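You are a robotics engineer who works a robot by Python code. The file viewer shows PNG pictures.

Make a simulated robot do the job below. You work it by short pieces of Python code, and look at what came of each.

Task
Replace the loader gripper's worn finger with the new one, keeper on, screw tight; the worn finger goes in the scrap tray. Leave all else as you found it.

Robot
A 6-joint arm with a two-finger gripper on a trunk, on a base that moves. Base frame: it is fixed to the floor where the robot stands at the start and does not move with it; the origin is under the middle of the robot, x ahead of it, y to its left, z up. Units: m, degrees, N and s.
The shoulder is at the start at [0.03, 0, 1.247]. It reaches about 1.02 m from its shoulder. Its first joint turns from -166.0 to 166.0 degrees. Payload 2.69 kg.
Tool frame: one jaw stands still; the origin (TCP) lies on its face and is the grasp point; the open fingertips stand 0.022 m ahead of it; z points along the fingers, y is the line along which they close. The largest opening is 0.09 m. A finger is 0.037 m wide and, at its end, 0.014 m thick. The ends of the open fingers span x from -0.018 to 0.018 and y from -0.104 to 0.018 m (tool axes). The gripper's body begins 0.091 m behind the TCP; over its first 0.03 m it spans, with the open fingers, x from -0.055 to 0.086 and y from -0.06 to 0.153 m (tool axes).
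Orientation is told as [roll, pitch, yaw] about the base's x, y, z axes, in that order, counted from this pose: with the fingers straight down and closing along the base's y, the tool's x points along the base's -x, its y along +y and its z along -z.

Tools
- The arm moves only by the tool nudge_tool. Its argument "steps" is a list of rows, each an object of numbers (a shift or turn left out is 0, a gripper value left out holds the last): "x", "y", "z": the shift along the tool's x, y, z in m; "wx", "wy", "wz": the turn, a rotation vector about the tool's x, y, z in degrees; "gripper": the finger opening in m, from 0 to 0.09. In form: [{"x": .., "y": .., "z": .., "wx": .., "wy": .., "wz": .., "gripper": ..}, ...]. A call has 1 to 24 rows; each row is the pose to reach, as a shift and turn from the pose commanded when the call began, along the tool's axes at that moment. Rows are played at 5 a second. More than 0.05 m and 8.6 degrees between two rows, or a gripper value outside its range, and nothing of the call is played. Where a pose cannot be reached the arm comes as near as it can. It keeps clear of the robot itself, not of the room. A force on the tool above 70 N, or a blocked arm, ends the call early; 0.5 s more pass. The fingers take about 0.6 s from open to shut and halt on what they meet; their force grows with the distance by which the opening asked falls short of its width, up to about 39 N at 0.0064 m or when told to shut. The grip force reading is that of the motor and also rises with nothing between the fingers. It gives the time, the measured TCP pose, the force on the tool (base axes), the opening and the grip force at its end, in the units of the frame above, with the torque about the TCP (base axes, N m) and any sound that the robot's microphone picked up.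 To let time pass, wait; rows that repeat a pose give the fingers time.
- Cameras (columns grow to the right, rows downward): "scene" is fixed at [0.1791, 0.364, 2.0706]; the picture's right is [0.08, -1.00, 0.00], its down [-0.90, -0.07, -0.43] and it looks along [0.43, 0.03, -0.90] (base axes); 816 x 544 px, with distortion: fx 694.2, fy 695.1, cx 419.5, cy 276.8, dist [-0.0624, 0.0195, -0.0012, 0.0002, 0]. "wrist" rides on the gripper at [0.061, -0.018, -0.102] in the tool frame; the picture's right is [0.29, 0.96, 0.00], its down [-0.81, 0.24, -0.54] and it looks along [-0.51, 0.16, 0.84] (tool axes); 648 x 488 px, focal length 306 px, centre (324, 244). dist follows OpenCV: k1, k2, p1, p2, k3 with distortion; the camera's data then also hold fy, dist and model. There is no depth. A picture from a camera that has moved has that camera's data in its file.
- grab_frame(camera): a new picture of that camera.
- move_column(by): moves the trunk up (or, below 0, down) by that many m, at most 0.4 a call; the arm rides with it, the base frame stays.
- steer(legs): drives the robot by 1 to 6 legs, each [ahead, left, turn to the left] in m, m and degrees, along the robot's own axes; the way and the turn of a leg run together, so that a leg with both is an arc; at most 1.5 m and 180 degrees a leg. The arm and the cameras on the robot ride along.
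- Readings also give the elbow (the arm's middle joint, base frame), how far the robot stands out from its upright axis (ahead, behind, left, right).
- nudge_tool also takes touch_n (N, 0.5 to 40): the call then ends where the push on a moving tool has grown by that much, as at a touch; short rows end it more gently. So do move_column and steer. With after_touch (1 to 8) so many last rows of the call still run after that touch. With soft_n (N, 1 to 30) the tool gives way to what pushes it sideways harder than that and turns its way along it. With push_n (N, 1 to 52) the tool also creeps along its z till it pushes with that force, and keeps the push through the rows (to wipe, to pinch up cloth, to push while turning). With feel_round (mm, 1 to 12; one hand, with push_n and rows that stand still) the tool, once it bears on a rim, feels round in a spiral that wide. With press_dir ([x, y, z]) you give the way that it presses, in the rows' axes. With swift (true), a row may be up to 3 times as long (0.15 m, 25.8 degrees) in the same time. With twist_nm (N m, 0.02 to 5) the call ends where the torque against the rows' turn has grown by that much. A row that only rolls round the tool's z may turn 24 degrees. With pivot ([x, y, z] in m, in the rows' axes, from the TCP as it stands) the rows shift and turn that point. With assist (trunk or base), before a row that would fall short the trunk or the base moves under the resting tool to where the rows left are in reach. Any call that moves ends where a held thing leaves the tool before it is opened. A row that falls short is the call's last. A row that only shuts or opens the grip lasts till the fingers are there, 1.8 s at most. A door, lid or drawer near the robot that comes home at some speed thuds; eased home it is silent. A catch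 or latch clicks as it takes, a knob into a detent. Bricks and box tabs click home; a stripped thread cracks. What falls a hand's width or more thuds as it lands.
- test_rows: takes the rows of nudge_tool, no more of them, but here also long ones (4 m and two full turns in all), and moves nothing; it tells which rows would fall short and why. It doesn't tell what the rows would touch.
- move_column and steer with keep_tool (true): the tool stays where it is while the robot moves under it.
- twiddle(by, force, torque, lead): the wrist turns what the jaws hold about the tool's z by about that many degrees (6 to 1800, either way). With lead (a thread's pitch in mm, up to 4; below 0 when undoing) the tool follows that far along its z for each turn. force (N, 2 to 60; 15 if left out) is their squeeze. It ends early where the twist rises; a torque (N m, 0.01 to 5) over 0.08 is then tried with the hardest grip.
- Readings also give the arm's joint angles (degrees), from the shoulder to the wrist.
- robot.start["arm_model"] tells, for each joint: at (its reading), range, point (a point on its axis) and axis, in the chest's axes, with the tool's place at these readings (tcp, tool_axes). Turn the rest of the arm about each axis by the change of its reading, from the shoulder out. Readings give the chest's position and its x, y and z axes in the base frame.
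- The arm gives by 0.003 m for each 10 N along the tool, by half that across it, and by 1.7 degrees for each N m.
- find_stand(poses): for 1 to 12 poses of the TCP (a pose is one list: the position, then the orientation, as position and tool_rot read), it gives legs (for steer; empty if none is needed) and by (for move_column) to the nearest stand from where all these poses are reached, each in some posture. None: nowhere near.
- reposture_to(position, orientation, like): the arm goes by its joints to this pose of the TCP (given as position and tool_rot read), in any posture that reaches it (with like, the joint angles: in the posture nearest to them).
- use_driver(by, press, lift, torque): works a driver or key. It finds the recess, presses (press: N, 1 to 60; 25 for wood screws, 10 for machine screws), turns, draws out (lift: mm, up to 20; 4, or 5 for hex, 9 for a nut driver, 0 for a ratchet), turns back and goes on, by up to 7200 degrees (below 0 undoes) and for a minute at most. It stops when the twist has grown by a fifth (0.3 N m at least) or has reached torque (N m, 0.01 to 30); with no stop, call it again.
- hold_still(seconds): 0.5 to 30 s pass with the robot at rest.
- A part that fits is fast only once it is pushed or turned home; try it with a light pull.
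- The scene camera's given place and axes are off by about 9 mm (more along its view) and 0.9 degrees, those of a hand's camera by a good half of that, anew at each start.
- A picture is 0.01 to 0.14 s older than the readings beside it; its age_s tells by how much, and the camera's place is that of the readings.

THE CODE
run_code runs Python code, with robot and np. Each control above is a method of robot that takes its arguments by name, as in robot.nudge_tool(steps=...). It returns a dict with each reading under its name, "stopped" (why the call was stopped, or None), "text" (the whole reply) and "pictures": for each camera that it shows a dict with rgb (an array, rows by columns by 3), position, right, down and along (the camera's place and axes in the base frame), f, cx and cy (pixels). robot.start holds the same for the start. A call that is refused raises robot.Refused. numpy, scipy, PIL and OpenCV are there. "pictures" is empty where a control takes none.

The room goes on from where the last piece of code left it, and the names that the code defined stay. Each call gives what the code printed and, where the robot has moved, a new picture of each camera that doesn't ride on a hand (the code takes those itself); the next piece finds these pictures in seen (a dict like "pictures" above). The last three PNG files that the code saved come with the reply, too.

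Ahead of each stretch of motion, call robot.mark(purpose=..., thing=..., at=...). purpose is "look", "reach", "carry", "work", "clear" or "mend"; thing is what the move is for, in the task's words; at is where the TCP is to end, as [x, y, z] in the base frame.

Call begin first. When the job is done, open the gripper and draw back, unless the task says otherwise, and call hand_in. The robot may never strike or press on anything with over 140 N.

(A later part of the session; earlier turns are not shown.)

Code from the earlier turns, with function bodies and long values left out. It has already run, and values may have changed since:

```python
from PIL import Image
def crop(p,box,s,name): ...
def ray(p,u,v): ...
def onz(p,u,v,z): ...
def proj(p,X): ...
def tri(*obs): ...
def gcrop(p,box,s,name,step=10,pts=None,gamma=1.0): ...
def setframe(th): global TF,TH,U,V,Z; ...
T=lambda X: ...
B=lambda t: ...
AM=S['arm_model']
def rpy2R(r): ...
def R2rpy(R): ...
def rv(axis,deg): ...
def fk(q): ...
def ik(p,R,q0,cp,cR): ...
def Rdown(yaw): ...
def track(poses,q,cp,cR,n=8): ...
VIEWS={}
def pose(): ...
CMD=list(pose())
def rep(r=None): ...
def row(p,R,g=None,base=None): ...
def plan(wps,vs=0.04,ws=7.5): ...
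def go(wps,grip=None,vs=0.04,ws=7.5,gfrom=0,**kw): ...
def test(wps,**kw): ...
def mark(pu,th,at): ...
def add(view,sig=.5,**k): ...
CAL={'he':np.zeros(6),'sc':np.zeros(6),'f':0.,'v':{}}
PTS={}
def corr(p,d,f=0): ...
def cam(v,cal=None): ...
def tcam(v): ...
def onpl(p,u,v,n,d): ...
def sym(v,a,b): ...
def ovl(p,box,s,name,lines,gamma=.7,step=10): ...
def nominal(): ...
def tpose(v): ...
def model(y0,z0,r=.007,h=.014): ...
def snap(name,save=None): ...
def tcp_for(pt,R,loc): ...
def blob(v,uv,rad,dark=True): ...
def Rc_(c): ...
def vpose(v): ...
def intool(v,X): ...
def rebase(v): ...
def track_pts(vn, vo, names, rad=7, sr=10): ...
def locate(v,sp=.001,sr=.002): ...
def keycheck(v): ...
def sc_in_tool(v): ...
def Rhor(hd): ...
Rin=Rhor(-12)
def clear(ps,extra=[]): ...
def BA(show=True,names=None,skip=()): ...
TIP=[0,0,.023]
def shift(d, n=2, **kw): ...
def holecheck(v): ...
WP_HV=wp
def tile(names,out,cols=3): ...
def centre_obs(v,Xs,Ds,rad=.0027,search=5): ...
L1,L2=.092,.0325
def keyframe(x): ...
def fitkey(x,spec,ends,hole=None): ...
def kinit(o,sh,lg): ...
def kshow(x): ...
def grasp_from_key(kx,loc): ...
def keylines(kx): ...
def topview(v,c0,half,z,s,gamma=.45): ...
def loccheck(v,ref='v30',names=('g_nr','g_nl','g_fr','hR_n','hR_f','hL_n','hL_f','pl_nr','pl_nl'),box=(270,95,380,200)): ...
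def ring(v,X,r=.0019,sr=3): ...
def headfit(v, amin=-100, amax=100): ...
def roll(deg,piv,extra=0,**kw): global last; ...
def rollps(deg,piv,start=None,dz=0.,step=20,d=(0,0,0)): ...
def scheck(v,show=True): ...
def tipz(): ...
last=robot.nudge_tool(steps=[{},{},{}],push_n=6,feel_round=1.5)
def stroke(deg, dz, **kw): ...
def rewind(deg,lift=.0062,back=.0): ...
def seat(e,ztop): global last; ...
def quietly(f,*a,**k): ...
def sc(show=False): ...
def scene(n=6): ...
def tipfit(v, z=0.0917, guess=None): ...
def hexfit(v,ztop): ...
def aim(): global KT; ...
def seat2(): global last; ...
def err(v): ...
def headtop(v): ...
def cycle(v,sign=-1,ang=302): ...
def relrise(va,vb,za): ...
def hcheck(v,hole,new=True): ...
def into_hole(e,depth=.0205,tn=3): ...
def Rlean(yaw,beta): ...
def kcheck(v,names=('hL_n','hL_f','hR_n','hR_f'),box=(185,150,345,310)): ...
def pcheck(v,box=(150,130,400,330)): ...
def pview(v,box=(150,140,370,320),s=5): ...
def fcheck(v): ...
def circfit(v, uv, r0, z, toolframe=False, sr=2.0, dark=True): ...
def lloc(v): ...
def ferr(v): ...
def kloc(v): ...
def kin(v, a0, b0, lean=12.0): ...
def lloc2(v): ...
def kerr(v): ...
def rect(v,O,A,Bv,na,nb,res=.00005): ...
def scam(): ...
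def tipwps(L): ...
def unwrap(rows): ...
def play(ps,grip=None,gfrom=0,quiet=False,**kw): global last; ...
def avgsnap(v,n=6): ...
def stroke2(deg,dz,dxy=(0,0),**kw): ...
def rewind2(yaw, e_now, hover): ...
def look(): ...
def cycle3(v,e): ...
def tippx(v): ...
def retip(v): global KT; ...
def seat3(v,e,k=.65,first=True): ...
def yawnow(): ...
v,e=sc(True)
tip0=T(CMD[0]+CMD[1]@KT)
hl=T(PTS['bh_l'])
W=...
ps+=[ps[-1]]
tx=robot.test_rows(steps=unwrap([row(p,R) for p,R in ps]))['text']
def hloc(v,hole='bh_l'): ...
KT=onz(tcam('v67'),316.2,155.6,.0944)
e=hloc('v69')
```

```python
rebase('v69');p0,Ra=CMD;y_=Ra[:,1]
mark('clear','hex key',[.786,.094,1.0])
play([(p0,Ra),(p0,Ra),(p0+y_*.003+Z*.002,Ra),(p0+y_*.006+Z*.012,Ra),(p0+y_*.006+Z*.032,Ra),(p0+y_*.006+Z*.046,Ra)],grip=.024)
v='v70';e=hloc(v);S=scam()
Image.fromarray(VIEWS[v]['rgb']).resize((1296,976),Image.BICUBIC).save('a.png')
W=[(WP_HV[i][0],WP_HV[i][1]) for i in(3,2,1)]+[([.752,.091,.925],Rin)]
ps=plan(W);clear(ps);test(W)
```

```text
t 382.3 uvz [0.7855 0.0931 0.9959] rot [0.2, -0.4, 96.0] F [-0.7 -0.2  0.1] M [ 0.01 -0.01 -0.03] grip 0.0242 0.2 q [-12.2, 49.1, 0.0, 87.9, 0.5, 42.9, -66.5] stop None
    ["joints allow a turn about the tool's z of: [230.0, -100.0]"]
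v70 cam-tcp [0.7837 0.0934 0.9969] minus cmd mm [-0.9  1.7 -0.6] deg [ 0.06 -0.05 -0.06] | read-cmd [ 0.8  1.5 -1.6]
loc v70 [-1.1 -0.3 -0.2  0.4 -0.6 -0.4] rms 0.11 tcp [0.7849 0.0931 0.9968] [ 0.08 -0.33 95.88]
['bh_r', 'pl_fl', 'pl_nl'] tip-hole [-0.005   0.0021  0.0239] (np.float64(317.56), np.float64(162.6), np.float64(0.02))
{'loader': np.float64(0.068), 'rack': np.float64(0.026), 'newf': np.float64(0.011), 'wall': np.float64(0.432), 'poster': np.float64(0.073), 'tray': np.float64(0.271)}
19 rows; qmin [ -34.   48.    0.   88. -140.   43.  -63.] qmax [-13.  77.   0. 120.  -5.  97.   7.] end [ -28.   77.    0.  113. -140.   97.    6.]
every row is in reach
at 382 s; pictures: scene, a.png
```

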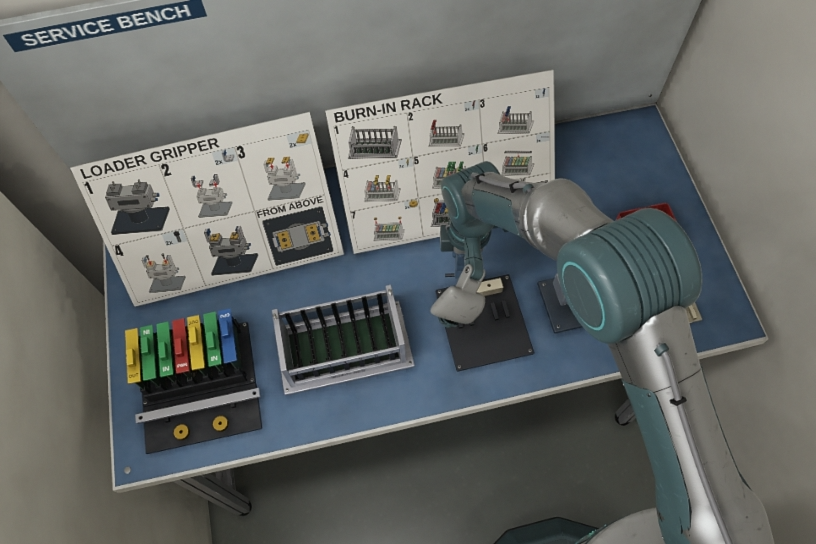

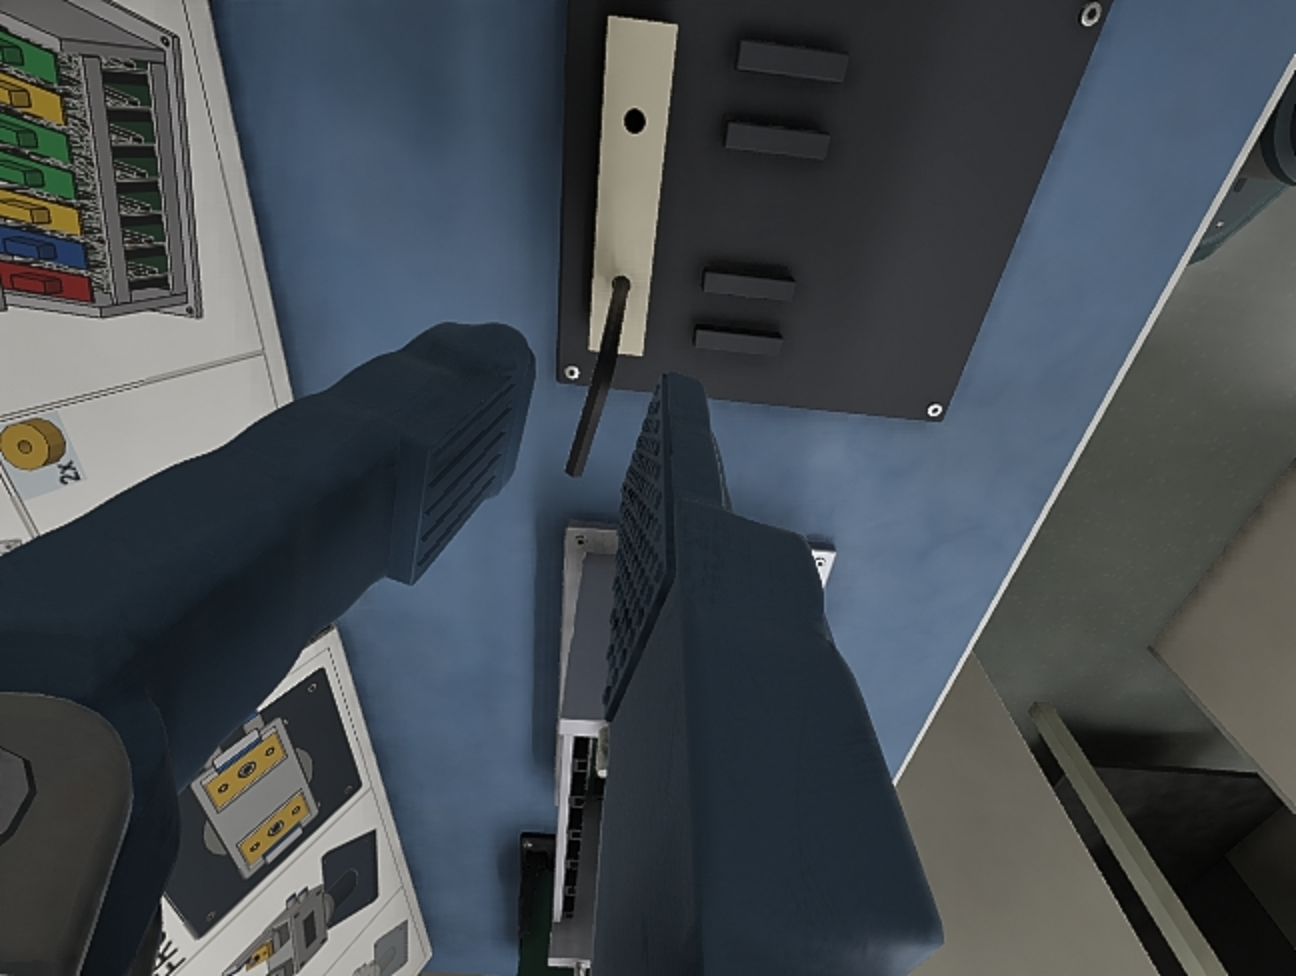

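```python
o0=onz(cam(v),302.5,184,.948);e0=onz(cam(v),286.5,236,.946)
kx=kinit(o0,e0-o0,PTS['bh_l']-o0)
kx=fitkey(kx,[(v,np.arange(.012,.066,.008),np.arange(.011,.029,.004))],[(v,[L2,0,0],np.array([286.7,235.]))],hole=PTS['bh_l']);kshow(kx)
o_,R_=keyframe(kx);gp=T(o_+R_[:,2]*.031);pre=tcp_for(gp,Rin,[-.003,-.011,.042]);print(gp,pre)
W=[(WP_HV[i][0],WP_HV[i][1]) for i in(3,2,1)]+[(pre,Rin)]
mark('reach','hex key',tcp_for(gp,Rin,[0,-.0035,.007]))
go(W)
g=snap('v71','a.png')
```

```text
n 12 rms 0.22
corner [0.7945 0.0914 0.9488] short [ 0.2191  0.9727 -0.0763] hd 77.3 long [-0.013  -0.0752 -0.9971] tip [0.7933 0.0845 0.8571]
[0.7941 0.089  0.9179] [0.7507 0.087  0.9209]
t 386.6 uvz [0.7504 0.0868 0.9203] rot [131.1, 89.8, -43.7] F [ 0.6 -0.6 -0.1] M [-0.02 -0.04  0.02] grip 0.0242 0.1 q [-27.6, 77.5, 0.0, 112.3, -139.6, 97.8, 6.3] stop None
    ["joints allow a turn about the tool's z of: [160.0, -170.0]"]
v71 cam-tcp [0.7511 0.0884 0.9202] minus cmd mm [ 0.4  1.4 -0.7] deg [-0.24 -0.19 -0.23] | read-cmd [-0.3 -0.3 -0.6]
at 387 s; pictures: scene, a.png
```

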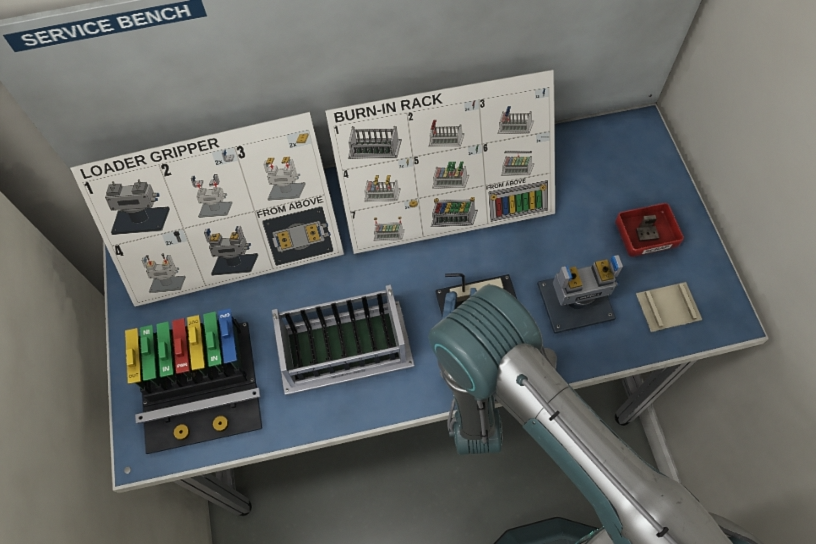

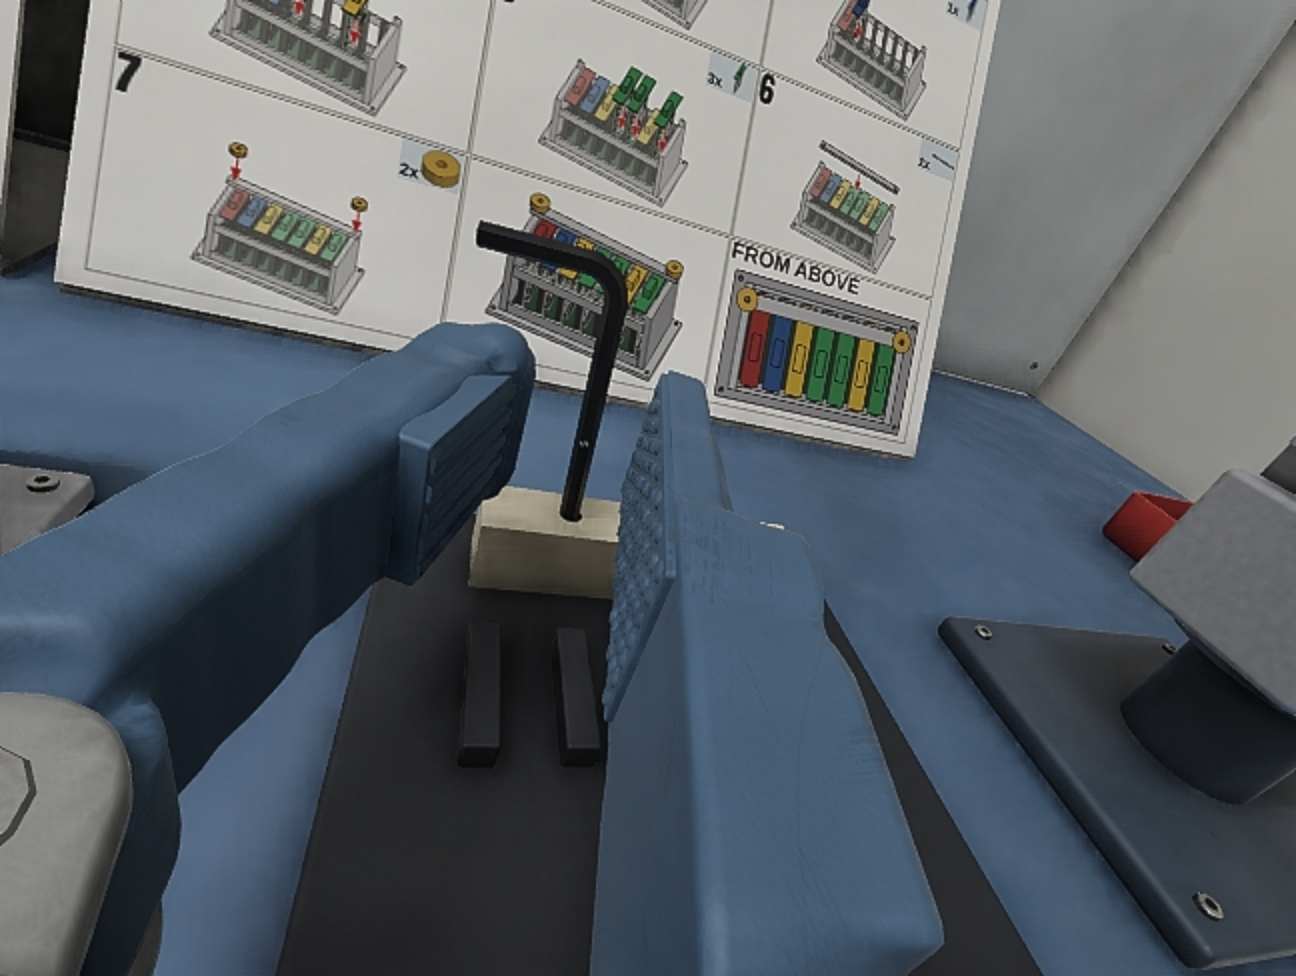

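```python
v='v71';S=scam()
o=track_pts(v,'v22',['g_fl','bk_nl','bk_fl'],rad=5,sr=6);o['g_nl']=blob(v,(604.5,452.5),4);add(v,.7,**o);locate(v);print({n:(np.array(o[n])-proj(cam(v),PTS[n])[0]).round(1) for n in o},proj(cam(v),PTS['bh_l']))
kx=fitkey(kx,[('v70',np.arange(.012,.066,.008),np.arange(.011,.029,.004)),(v,np.arange(.034,.066,.005),np.arange(.026,.031,.002)),(S,np.arange(.012,.04,.008),np.arange(.011,.029,.005))],[('v70',[L2,0,0],np.array([286.7,235.])),(v,[L2,0,0],np.array([239.,116.]))],hole=PTS['bh_l']);kshow(kx)
o_,R_=keyframe(kx);gp=o_+R_[:,2]*.031;print(intool(v,gp),intool(v,PTS['bh_l']))
rebase(v)
tg=tcp_for(T(gp),Rin,[-.002,-.0055,.007]);print(tg)
mark('reach','hex key',tg)
go([(tcp_for(T(gp),Rin,[-.002,-.008,.018]),Rin),(tg,Rin)],grip=.016,gfrom=2,vs=.014)
v='v72';g=snap(v);o=track_pts(v,'v22',['g_fl','bk_nl','bk_fl','pl_fl'],rad=5,sr=6);add(v,.5,**o)
if o: locate(v)
print(intool(v,gp),intool(v,PTS['bh_l']))
gcrop(g,(200,100,380,330),4,'a.png',gamma=.6,pts=list(proj(cam(v),keylines(kx)))+[proj(cam(v),PTS['bh_l'])[0]])
```

```text
g_fl [492.  315.1] [-2.25  0.25] 0.89
  bk_nl [240.1 262.4] [-2.25 -0.5 ] 0.91
  bk_fl [248.8 242.7] [6.  1.5] 0.77
loc v71 [ 0.6  0.5 -0.2  0.3  1.4  1.1] rms 1.1 tcp [0.7505 0.0877 0.9202] [146.97  89.66 -27.85]
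{'g_fl': array([-1.4,  0.7]), 'bk_nl': array([-0.1,  0.1]), 'g_nl': array([ 0.7, -0.7])} [[285.6171 257.1944]]
n 30 rms 0.36
corner [0.7945 0.0912 0.9484] short [ 0.2183  0.9738 -0.0637] hd 77.4 long [-0.0114 -0.0627 -0.998 ] tip [0.7934 0.0855 0.8566]
[-0.0029 -0.0109  0.0422] [-0.0419 -0.0077  0.042 ]
[0.7861 0.0854 0.9195]
t 387.7 uvz [0.7862 0.0833 0.9204] rot [90.9, 89.8, -83.5] F [-0.1 -0.2 -1.1] M [-0.02 -0.    0.  ] grip 0.0159 0.1 q [-24.7, 77.2, 0.0, 108.0, -143.3, 94.4, 3.0] stop None
    ["joints allow a turn about the tool's z of: [170.0, -170.0]"]
v72 cam-tcp [0.7854 0.0851 0.921 ] minus cmd mm [-0.7 -0.3  1.5] deg [-0.37  0.04  0.2 ] | read-cmd [ 0.1 -2.1  0.9]
  g_fl [524.9 358.6] [0.25 0.5 ] 0.94
  bk_nl [238. 306.] [ 5.25 -6.  ] 0.66
  bk_fl [233.8 280.3] [-1.   -0.25] 0.81
  pl_fl [197.1 300.4] [2.5 5. ] 0.5
loc v72 [ 0.2 -0.  -0.1 -0.   0.2 -0.1] rms 0.04 tcp [0.7853 0.0849 0.9211] [ 96.65  89.62 -77.65]
[-0.0036 -0.0061  0.0077] [-0.0426 -0.0031  0.0077]
at 388 s; pictures: scene, a.png
```

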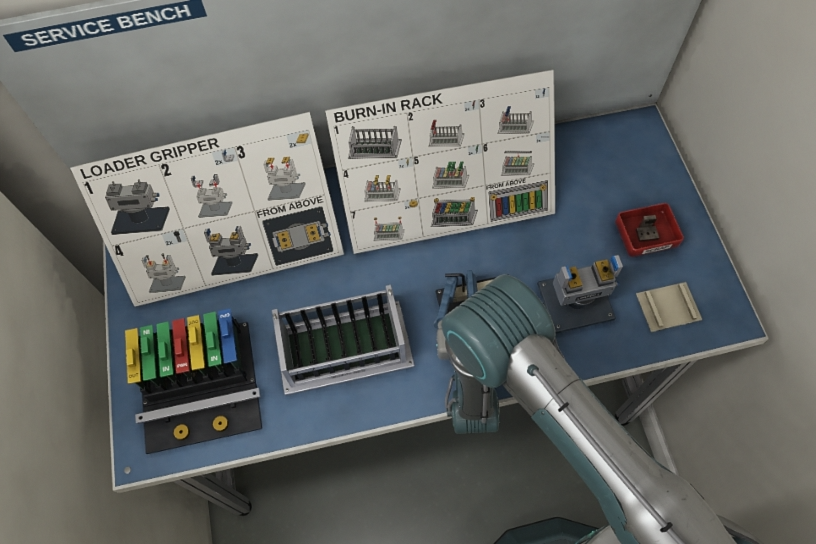

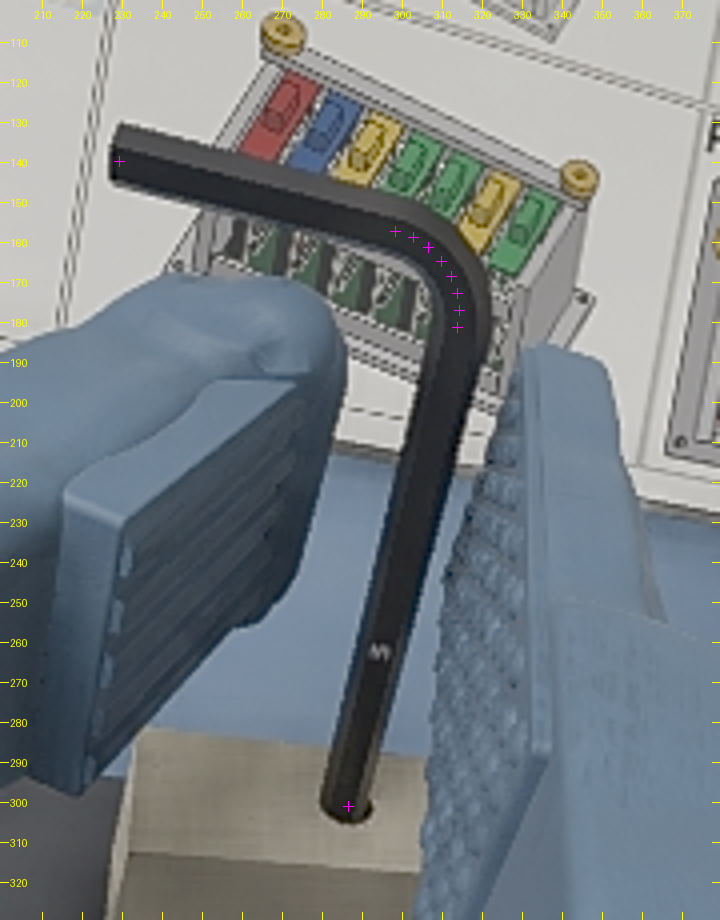

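```python
q=(CMD[0]+CMD[1]@np.array([0,0,.0008]),CMD[1])
play([q]*5,grip=0,gfrom=1)
v='v73';g=snap(v);o=track_pts(v,'v72',['g_fl'],rad=5,sr=6);add(v,.5,**o);locate(v);print(intool(v,PTS['bh_l']))
gcrop(g,(200,100,380,330),4,'a.png',gamma=.6,pts=[proj(cam(v),PTS['bh_l'])[0]])
gcrop(VIEWS['v25'],(200,100,380,330),4,'b.png',gamma=.6)
print({n:T(PTS[n]) for n in('railL','railR','ktip','kshort','kmark','r_nr','r_nl','r_fl','r_fr')})
```

```text
t 389.2 uvz [0.7862 0.0835 0.9197] rot [57.1, 90.0, -117.0] F [-0.3  0.1  1.4] M [-0.01 -0.01  0.02] grip 0.0055 37.7 q [-24.7, 77.1, 0.0, 108.0, -143.4, 94.2, 3.1] stop None
    ['mean force: [0.23, 0.01, 0.71]', "joints allow a turn about the tool's z of: [170.0, -170.0]"]
v73 cam-tcp [0.7859 0.0855 0.9218] minus cmd mm [-1.   0.2  2.3] deg [-0.15  0.03  0.29] | read-cmd [-0.7 -1.7  0.2]
  g_fl [526.6 360.1] [0.   0.25] 0.93
loc v73 [ 0.  -0.1  0.   0.1  0.  -0.1] rms 0.03 tcp [0.786  0.0854 0.9219] [ 91.15  89.85 -83.06]
[-0.0435 -0.0023  0.0072]
{'railL': array([ 0.6411, -0.2623,  0.8623]), 'railR': array([ 0.6407, -0.3326,  0.8623]), 'ktip': array([ 0.6555, -0.245 ,  0.8637]), 'kshort': array([ 0.688 , -0.3376,  0.8652]), 'kmark': array([ 0.6555, -0.2922,  0.8674]), 'r_nr': array([ 0.636 , -0.3481,  0.8525]), 'r_nl': array([ 0.6368, -0.242 ,  0.8525]), 'r_fl': array([ 0.7196, -0.2431,  0.8525]), 'r_fr': array([ 0.7189, -0.3488,  0.8525])}
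at 389 s; pictures: scene, a.png, b.png
```

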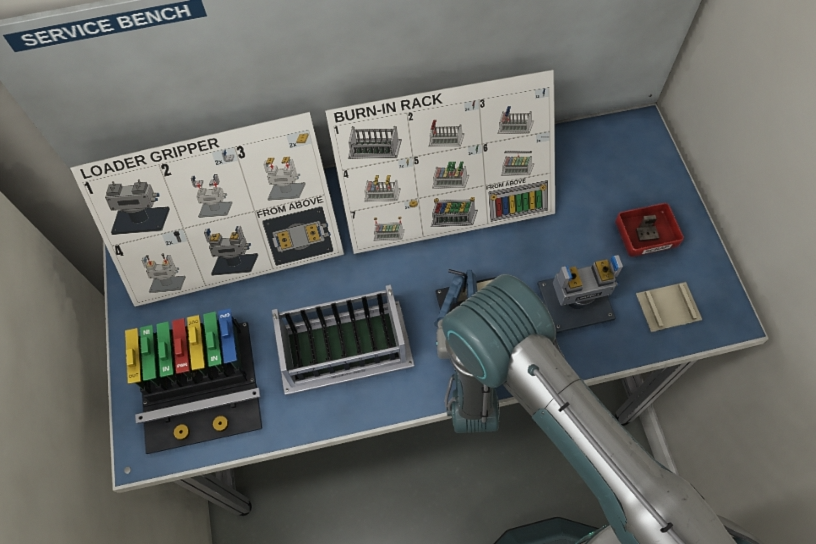

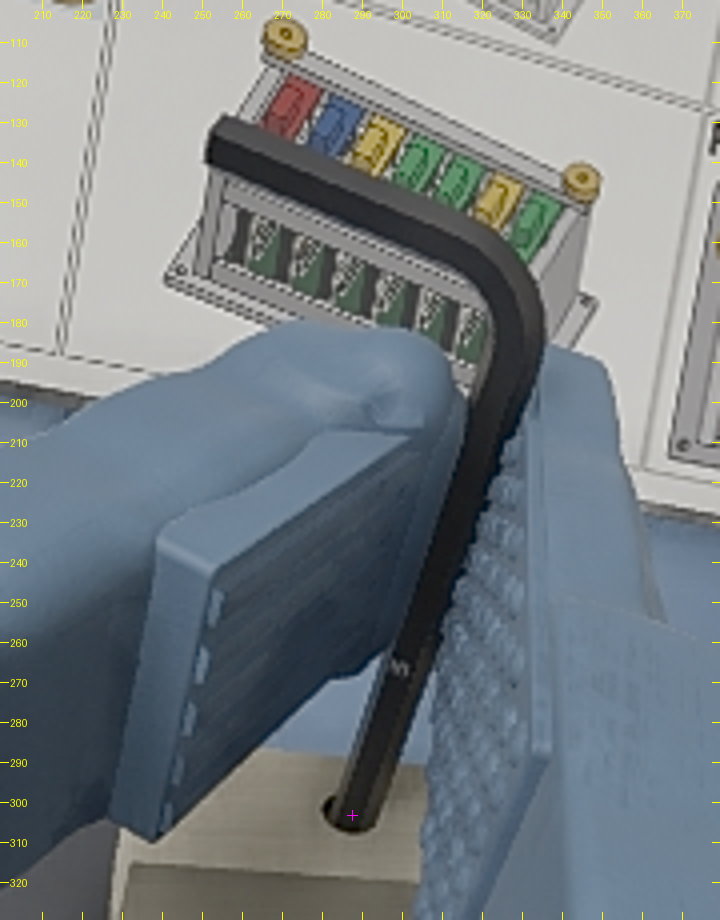

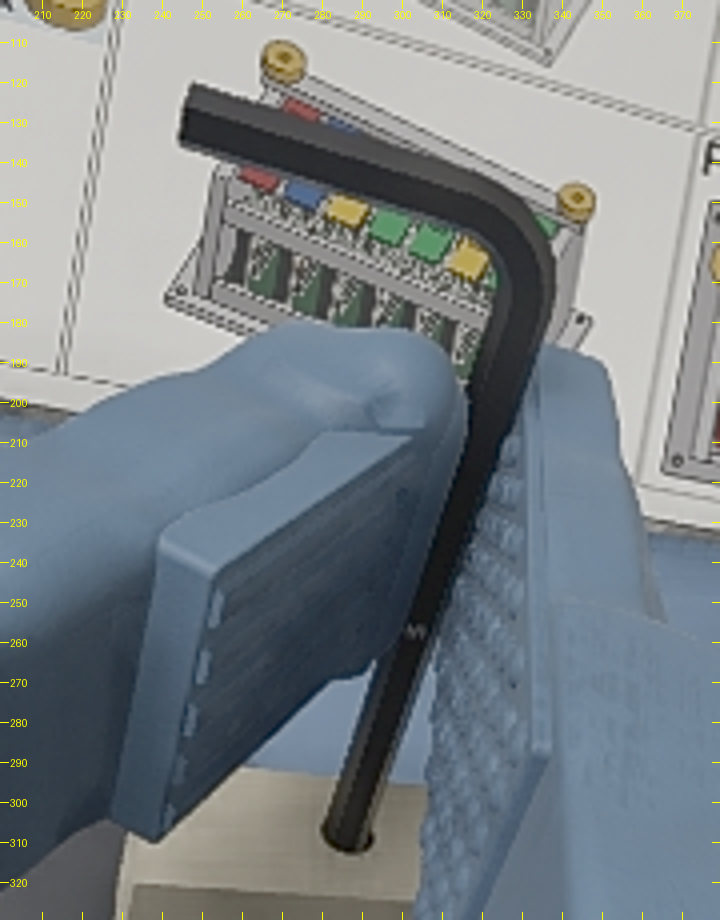

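```python
S=scam();p,R=vpose(v)
kx=kinit(p+R@np.array([.0265,-.0026,.0075]),R@np.array([0,-.97,.22]),-R[:,0])
kx=fitkey(kx,[(v,np.arange(.012,.066,.005),np.arange(.011,.031,.004)),(S,[],np.arange(.008,.031,.004))],[(v,[L2,0,0],np.array([253.,135.]))],hole=PTS['bh_l']);kshow(kx)
o_,R_=keyframe(kx);Kc,Kt,Ks=intool(v,o_),intool(v,o_+R_[:,2]*L1),intool(v,o_+R_[:,0]*L2);print(Kc,Kt,Ks,np.degrees(np.arctan2((Ks-Kc)[2],-(Ks-Kc)[1])))
gcrop(g,(200,100,380,330),4,'a.png',gamma=.6,pts=proj(cam(v),keylines(kx)))
gcrop(S,(435,255,485,300),14,'b.png',gamma=.7,pts=proj(S,keylines(kx)))
Rp=rv(V,-6)@Rdown(90);tgP=tcp_for([.6555,-.3335,.8655],Rp,Kc);print(tgP,tgP+T(Rp@TIP))
cp=np.array(last['chest position']);cR=np.array(last['chest axes']).T
p0=T(CMD[0])
qa,_=ik(B([.780,.080,1.03]),Rin,last['joint angles'],cp,cR)
for q0 in([30,50,0,100,0,30,-120],[30,50,0,100,-180,-30,60]):
    qb,er=ik(B(tgP+[0,0,.09]),Rp,q0,cp,cR);print(qb.round(),er,ik(B(tgP),Rp,qb,cp,cR)[0].round())
print(qa.round(),AM['range'])
```

```text
n 22 rms 1.99
corner [0.792  0.0857 0.9504] short [0.4324 0.9017 0.0062] hd 64.4 long [ 0.0177 -0.0016 -0.9998] tip [0.7936 0.0856 0.8584]
[ 0.0284 -0.0014  0.0058] [-0.0635 -0.0018  0.0075] [ 0.0287 -0.0329  0.0136] 13.911778916181794
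[ 0.6535 -0.3051  0.8712] [ 0.6559 -0.3051  0.8483]
[  31.   44.    0.  108.    8.   23. -128.] 2.8390519389358403e-15 [  31.   55.    0.  105.   12.   15. -133.]
[  31.   44.    0.  108. -172.  -23.   52.] 2.634288602841999e-15 [  31.   55.    0.  105. -168.  -15.   47.]
[ -25.   61.    0.  120. -143.   91.    1.] [[-164.0, 164.0], [-84.0, 118.0], [0.0, 0.0], [2.0, 147.0], [-164.0, 164.0], [-115.0, 115.0], [-172.0, 172.0]]
at 389 s; pictures: a.png, b.png
```

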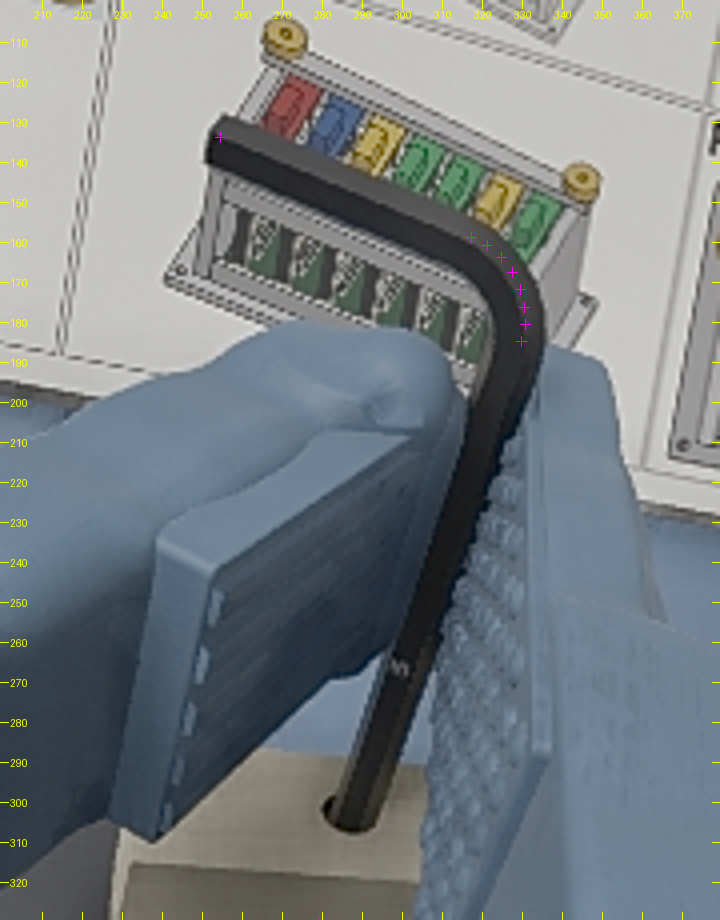

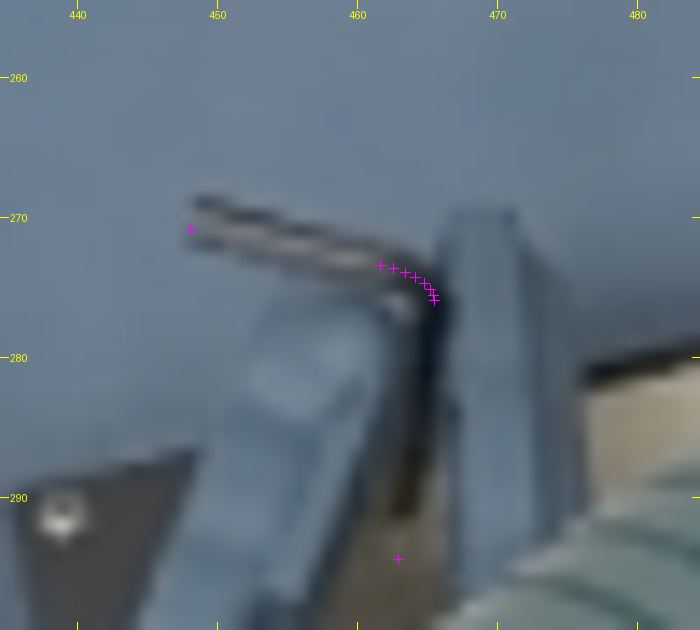

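```python
Kc=np.array([.0272,-.0022,.0068]);Kt=np.array([-.0648,-.0022,.0075]);Ks=np.array([.0272,-.0333,.0155])
Rp=rv(V,-4)@Rdown(89.6);tgP=tcp_for([.6555,-.334,.8705],Rp,Kc);print(tgP,tgP+T(Rp@TIP))
qb,er=ik(B(tgP+[0,0,.09]),Rp,[30,50,0,100,0,30,-120],cp,cR)
def Rq(s): return cR@fk(qa+(qb-qa)*s)[1]
rebase('v73');p0=T(CMD[0]);Rc0=CMD[1]
Wl=[(p0+[0,0,.032],Rc0)]
W=[([.778,.076,1.035],Rq(.03)),([.757,.005,1.082],Rq(.22)),([.73,-.07,1.095],Rq(.42)),([.70,-.14,1.095],Rq(.6)),([.675,-.20,1.085],Rq(.76)),([.655,-.275,1.035],Rq(.94)),(tgP+[0,.002,.09],Rp),(tgP+[0,0,.016],Rp)]
ps=plan(Wl+W,.035);ex=[(tuple(Kt),.004),(tuple(Ks),.004),(tuple(Kc),.004)];clear(ps,ex);test(Wl+W,vs=.035)
for p,R in ps[::2]: print(T(p).round(3),'z',T(R[:,2]).round(2),'brk',T(p+R@np.array([-.023,.124,-.124])).round(3),'wrist',T(p+R@np.array([0,0,-.238])).round(3),'ktip',T(p+R@Kt).round(3))
```

```text
[ 0.653  -0.3068  0.8771] [ 0.6546 -0.3068  0.8542]
{'loader': np.float64(0.036), 'rack': np.float64(0.028), 'newf': np.float64(0.015), 'wall': np.float64(0.086), 'poster': np.float64(0.112), 'tray': np.float64(0.099)}
30 rows; qmin [ -29.   37.    0.   91. -143.   19. -126.] qmax [ 31.  74.   0. 119.   7.  94.   3.] end [  31.   53.    0.  104.    7.   19. -126.]
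every row is in reach
[0.786 0.085 0.941] z [ 0.98 -0.2   0.  ] brk [ 0.639 -0.011  0.918] wrist [0.553 0.134 0.941] ktip [0.794 0.086 0.876]
[0.782 0.082 1.009] z [ 0.96 -0.27 -0.01] brk [ 0.628 -0.005  0.992] wrist [0.552 0.145 1.012] ktip [0.788 0.08  0.944]
[0.775 0.066 1.051] z [ 0.9  -0.44 -0.07] brk [0.608 0.007 1.052] wrist [0.561 0.169 1.069] ktip [0.775 0.06  0.986]
[0.767 0.04  1.069] z [ 0.77 -0.63 -0.15] brk [0.593 0.019 1.093] wrist [0.585 0.189 1.104] ktip [0.758 0.031 1.005]
[0.759 0.01  1.08 ] z [ 0.59 -0.79 -0.19] brk [0.589 0.03  1.125] wrist [0.618 0.197 1.125] ktip [0.74  0.001 1.019]
[ 0.75  -0.017  1.088] z [ 0.39 -0.87 -0.29] brk [0.594 0.033 1.156] wrist [0.658 0.191 1.158] ktip [ 0.721 -0.018  1.029]
[ 0.739 -0.046  1.093] z [ 0.16 -0.9  -0.4 ] brk [0.608 0.027 1.186] wrist [0.702 0.169 1.188] ktip [ 0.704 -0.037  1.039]
[ 0.727 -0.078  1.095] z [-0.07 -0.87 -0.49] brk [0.624 0.008 1.21 ] wrist [0.743 0.129 1.212] ktip [ 0.689 -0.056  1.047]
[ 0.712 -0.112  1.095] z [-0.24 -0.74 -0.63] brk [ 0.63  -0.034  1.231] wrist [0.768 0.063 1.246] ktip [ 0.676 -0.076  1.055]
[ 0.697 -0.148  1.095] z [-0.36 -0.56 -0.75] brk [ 0.63  -0.086  1.246] wrist [ 0.782 -0.016  1.273] ktip [ 0.666 -0.099  1.063]
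[ 0.681 -0.184  1.089] z [-0.35 -0.34 -0.87] brk [ 0.608 -0.146  1.245] wrist [ 0.765 -0.104  1.296] ktip [ 0.659 -0.127  1.066]
[ 0.667 -0.228  1.073] z [-0.25 -0.16 -0.96] brk [ 0.575 -0.204  1.222] wrist [ 0.725 -0.19   1.301] ktip [ 0.655 -0.166  1.058]
[ 0.655 -0.273  1.037] z [-0.06 -0.02 -1.  ] brk [ 0.538 -0.255  1.169] wrist [ 0.671 -0.268  1.275] ktip [ 0.653 -0.209  1.028]
[ 0.653 -0.303  0.977] z [ 0.05 -0.   -1.  ] brk [ 0.523 -0.281  1.094] wrist [ 0.64  -0.303  1.215] ktip [ 0.656 -0.239  0.969]
[ 0.653 -0.307  0.909] z [ 0.07 -0.   -1.  ] brk [ 0.521 -0.283  1.024] wrist [ 0.636 -0.307  1.146] ktip [ 0.656 -0.242  0.901]
at 389 s; pictures: scene
```

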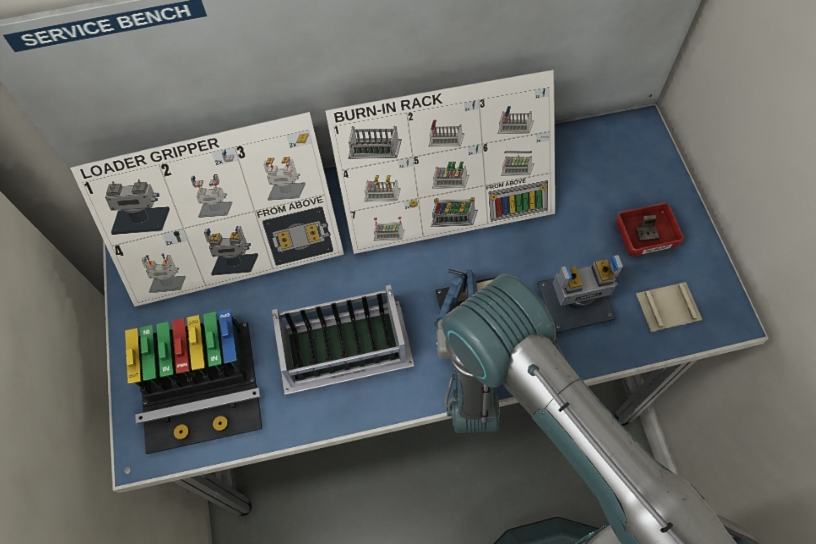

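```python
mark('carry','hex key',tgP)
play([(B(p0+[0,0,h]),Rc0) for h in(.005,.014,.026,.045,.06)])
g=snap('v74');d=np.abs(g['rgb'][140:290,290:325].astype(float).mean(2)<45).sum(),np.abs(VIEWS['v73']['rgb'][140:290,290:325].astype(float).mean(2)<45).sum();print(d)
gcrop(g,(200,100,380,350),3,'b.png',gamma=.6)
if last['stopped'] is None and .004<last['grip_width']<.0065 and last['grip_force']>30:
    for vs_,ws_ in((.038,7.8),(.042,8.1),(.046,8.4)):
        ps=plan(W,vs_,ws_)
        if len(ps)<=24: break
    print(len(ps));play(ps)
    g=snap('v75','a.png')
```

```text
t 390.6 uvz [0.7872 0.0827 0.9802] rot [30.6, 89.8, -143.7] F [ 0.1 -0.3  0.3] M [-0.    0.02  0.03] grip 0.0055 37.2 q [-24.6, 68.5, 0.0, 114.8, -143.6, 92.7, 2.0] stop None
    ["joints allow a turn about the tool's z of: [170.0, -170.0]"]
v74 cam-tcp [0.7855 0.0845 0.9822] minus cmd mm [-0.5 -0.9  0.3] deg [-0.05  0.15 -0.01] | read-cmd [ 1.2 -2.7 -1.7]
(np.int64(2560), np.int64(3100))
25
t 397.4 uvz [ 0.6552 -0.3057  0.8907] rot [-3.9, -0.1, 106.8] F [ 0.9 -0.7 -0.8] M [0.   0.01 0.02] grip 0.0055 37.8 q [30.1, 52.9, 0.0, 104.5, 6.2, 19.2, -125.2] stop None
    ["joints allow a turn about the tool's z of: [300.0, -40.0]"]
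v75 cam-tcp [ 0.6556 -0.3065  0.8906] minus cmd mm [ 2.6  0.3 -2.6] deg [-0.03 -0.02 -0.06] | read-cmd [ 2.2  1.1 -2.4]
at 397 s; pictures: scene, b.png, a.png
```

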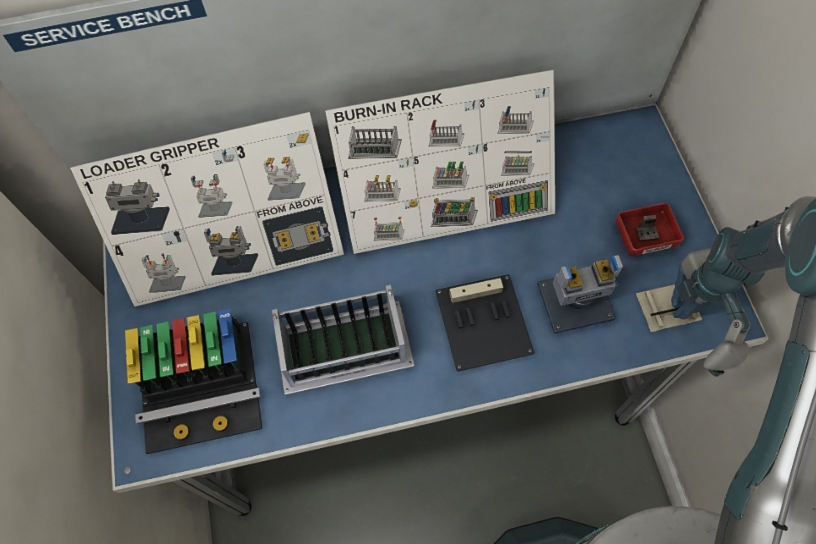

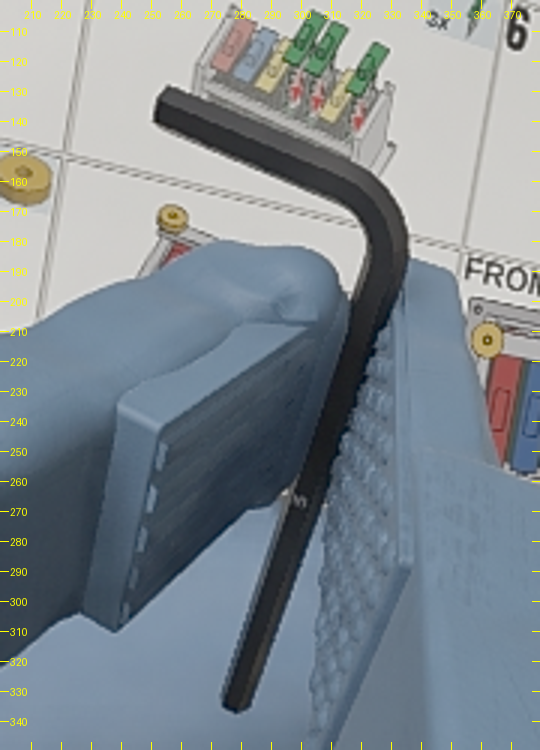

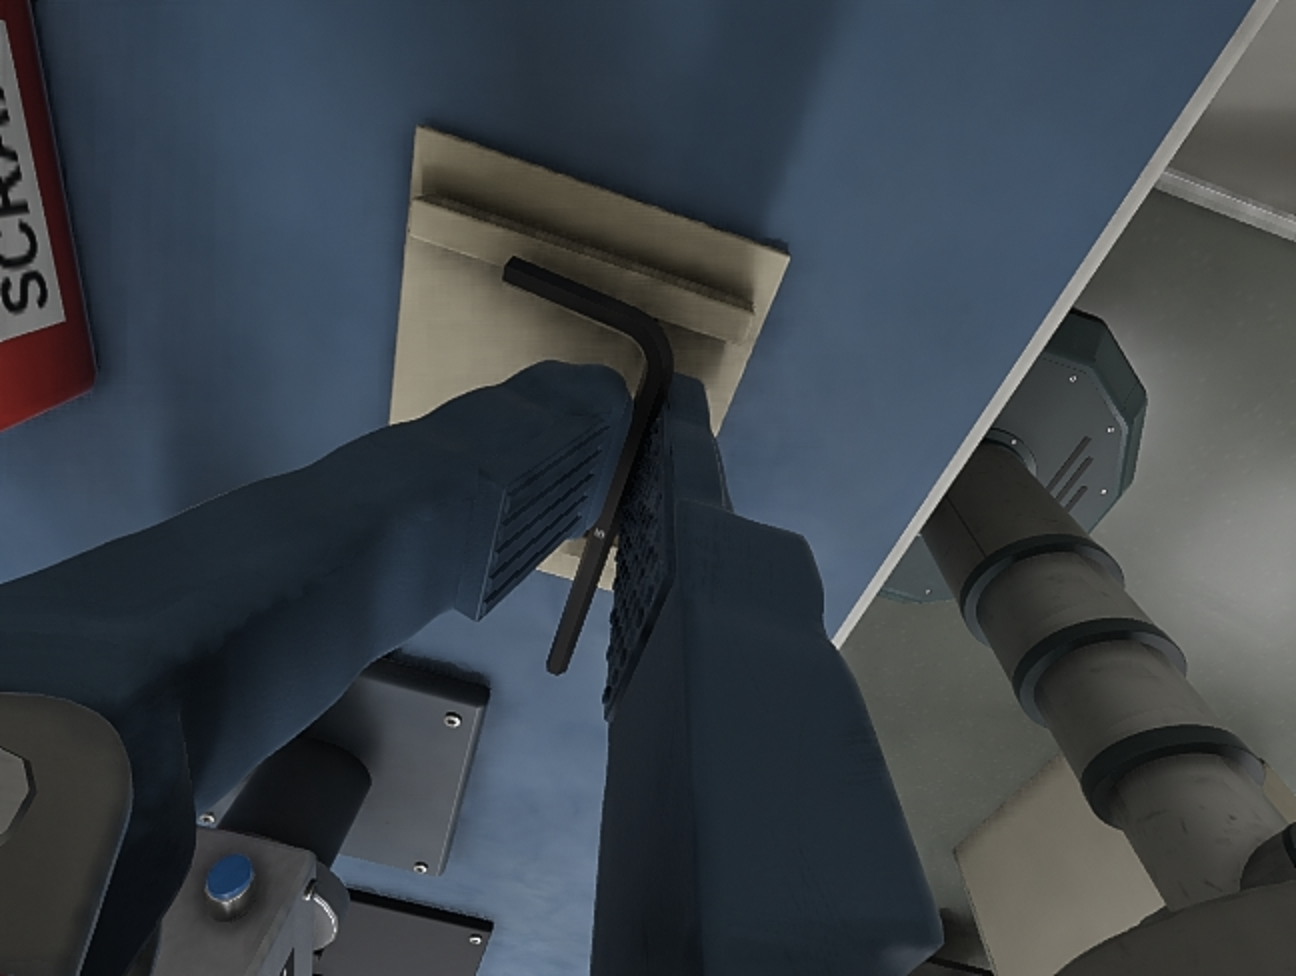

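```python
v='v75';add(v,1.,r_nr=(394.6,126.8),r_fr=(207.5,62.8),g_nr=blob(v,(225.8,359.8),2.5));locate(v)
print([T(onz(cam(v),*px,.8625)).round(4) for px in((376,156),(368,171),(207,99),(205,114))])
p,R=vpose(v);print([T(p+R@k).round(4) for k in(Kc,Kt,Ks,TIP)])
dv=-.334-T(p+R@Kc)[1];dz=.8525-T(p+R@TIP)[2];print(dv,dz)
if abs(dv)<.004:
    shift([-.001,dv,dz-.002],n=7,touch_n=2.5)
    v='v76';g=snap(v);p,R=vpose(v);print([T(p+R@k).round(4) for k in(Kc,Kt,Ks,TIP)])
    gcrop(g,(170,50,420,360),3,'a.png',gamma=.6)
```

```text
loc v75 [ 0.   1.1  0.1 -0.4 -0.2  0.5] rms 0.5 tcp [ 0.6553 -0.3055  0.8911] [ -4.01  -0.03 107.01]
[array([ 0.6408, -0.3366,  0.8625]), array([ 0.6417, -0.3294,  0.8625]), array([ 0.7139, -0.3371,  0.8625]), array([ 0.7142, -0.3311,  0.8625])]
[array([ 0.6577, -0.3327,  0.8845]), array([ 0.6585, -0.2407,  0.8838]), array([ 0.6893, -0.333 ,  0.878 ]), array([ 0.6569, -0.3055,  0.8682])]
-0.001312213093312864 -0.015689241322357494
t 399.4 uvz [ 0.6544 -0.3098  0.8755] rot [-4.2, 0.1, 106.9] F [-0.3 -1.3  2. ] M [-0.03 -0.04 -0.03] grip 0.0055 36.9 q [30.4, 54.7, 0.0, 103.9, 6.5, 17.8, -125.7] stop stopped in row 7: the force on the tool changed by as much as was asked; the commanded pose now lies on the row's line, as far along as the tool got
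    ["joints allow a turn about the tool's z of: [300.0, -40.0]", "stopped in row 7: the force on the tool changed by as much as was asked; the commanded pose now lies on the row's line, as far along as the tool got"]
v76 cam-tcp [ 0.6534 -0.3093  0.8762] minus cmd mm [-1.   0.5  0.7] deg [0.07 0.21 0.02] | read-cmd [0. 0. 0.]
[array([ 0.6558, -0.3366,  0.8695]), array([ 0.6568, -0.2446,  0.8688]), array([ 0.6874, -0.3369,  0.863 ]), array([ 0.655 , -0.3094,  0.8532])]
at 399 s; pictures: scene, a.png
```

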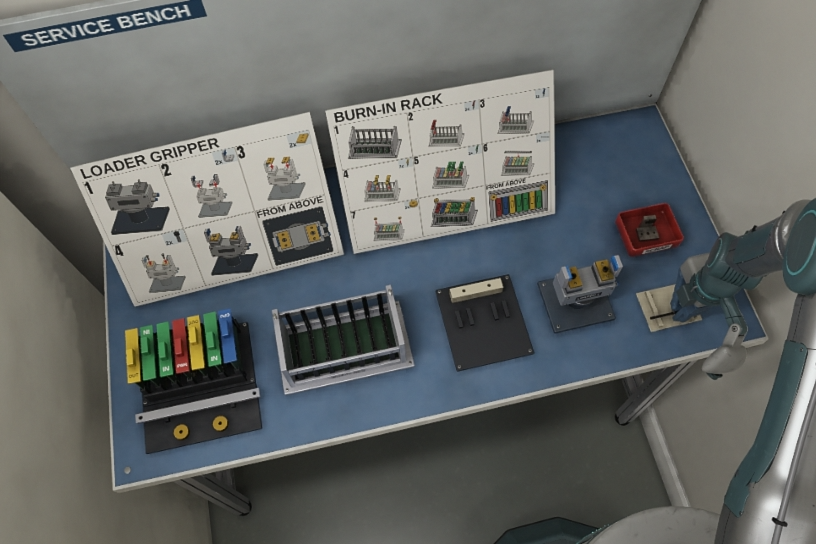

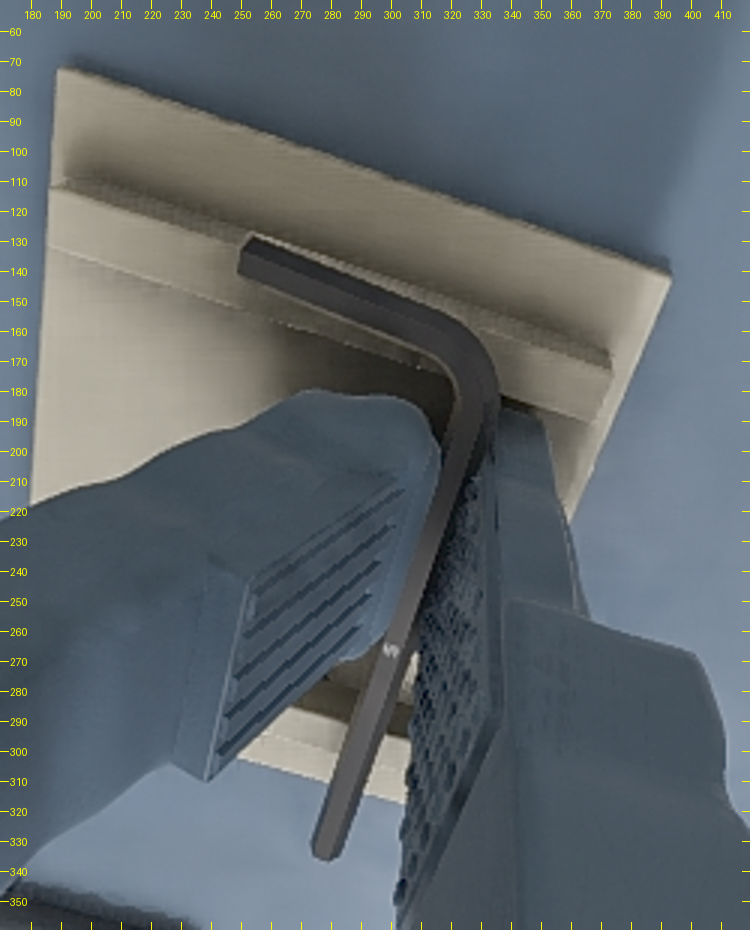

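```python
p0,Ra=CMD;mark('clear','hex key',[.63,-.305,1.02])
play([(p0,Ra),(p0+Z*.0005,Ra),(p0+Z*.001-U*.001,Ra),(p0+Z*.003-U*.003,Ra)],grip=.018)
v='v77';g=snap(v);gcrop(g,(170,50,420,360),3,'a.png',gamma=.6)
```

```text
t 401.6 uvz [ 0.6479 -0.3082  0.8802] rot [-4.1, 0.0, 106.9] F [0.8 0.3 0.3] M [0.02 0.04 0.  ] grip 0.018 0.1 q [30.6, 53.9, 0.0, 104.9, 6.6, 17.6, -126.1] stop None
    ["joints allow a turn about the tool's z of: [300.0, -40.0]"]
v77 cam-tcp [ 0.6495 -0.3067  0.8808] minus cmd mm [-1.9  3.1  2.3] deg [0.03 0.23 0.02] | read-cmd [-3.5  1.6  1.7]
at 402 s; pictures: scene, a.png
```

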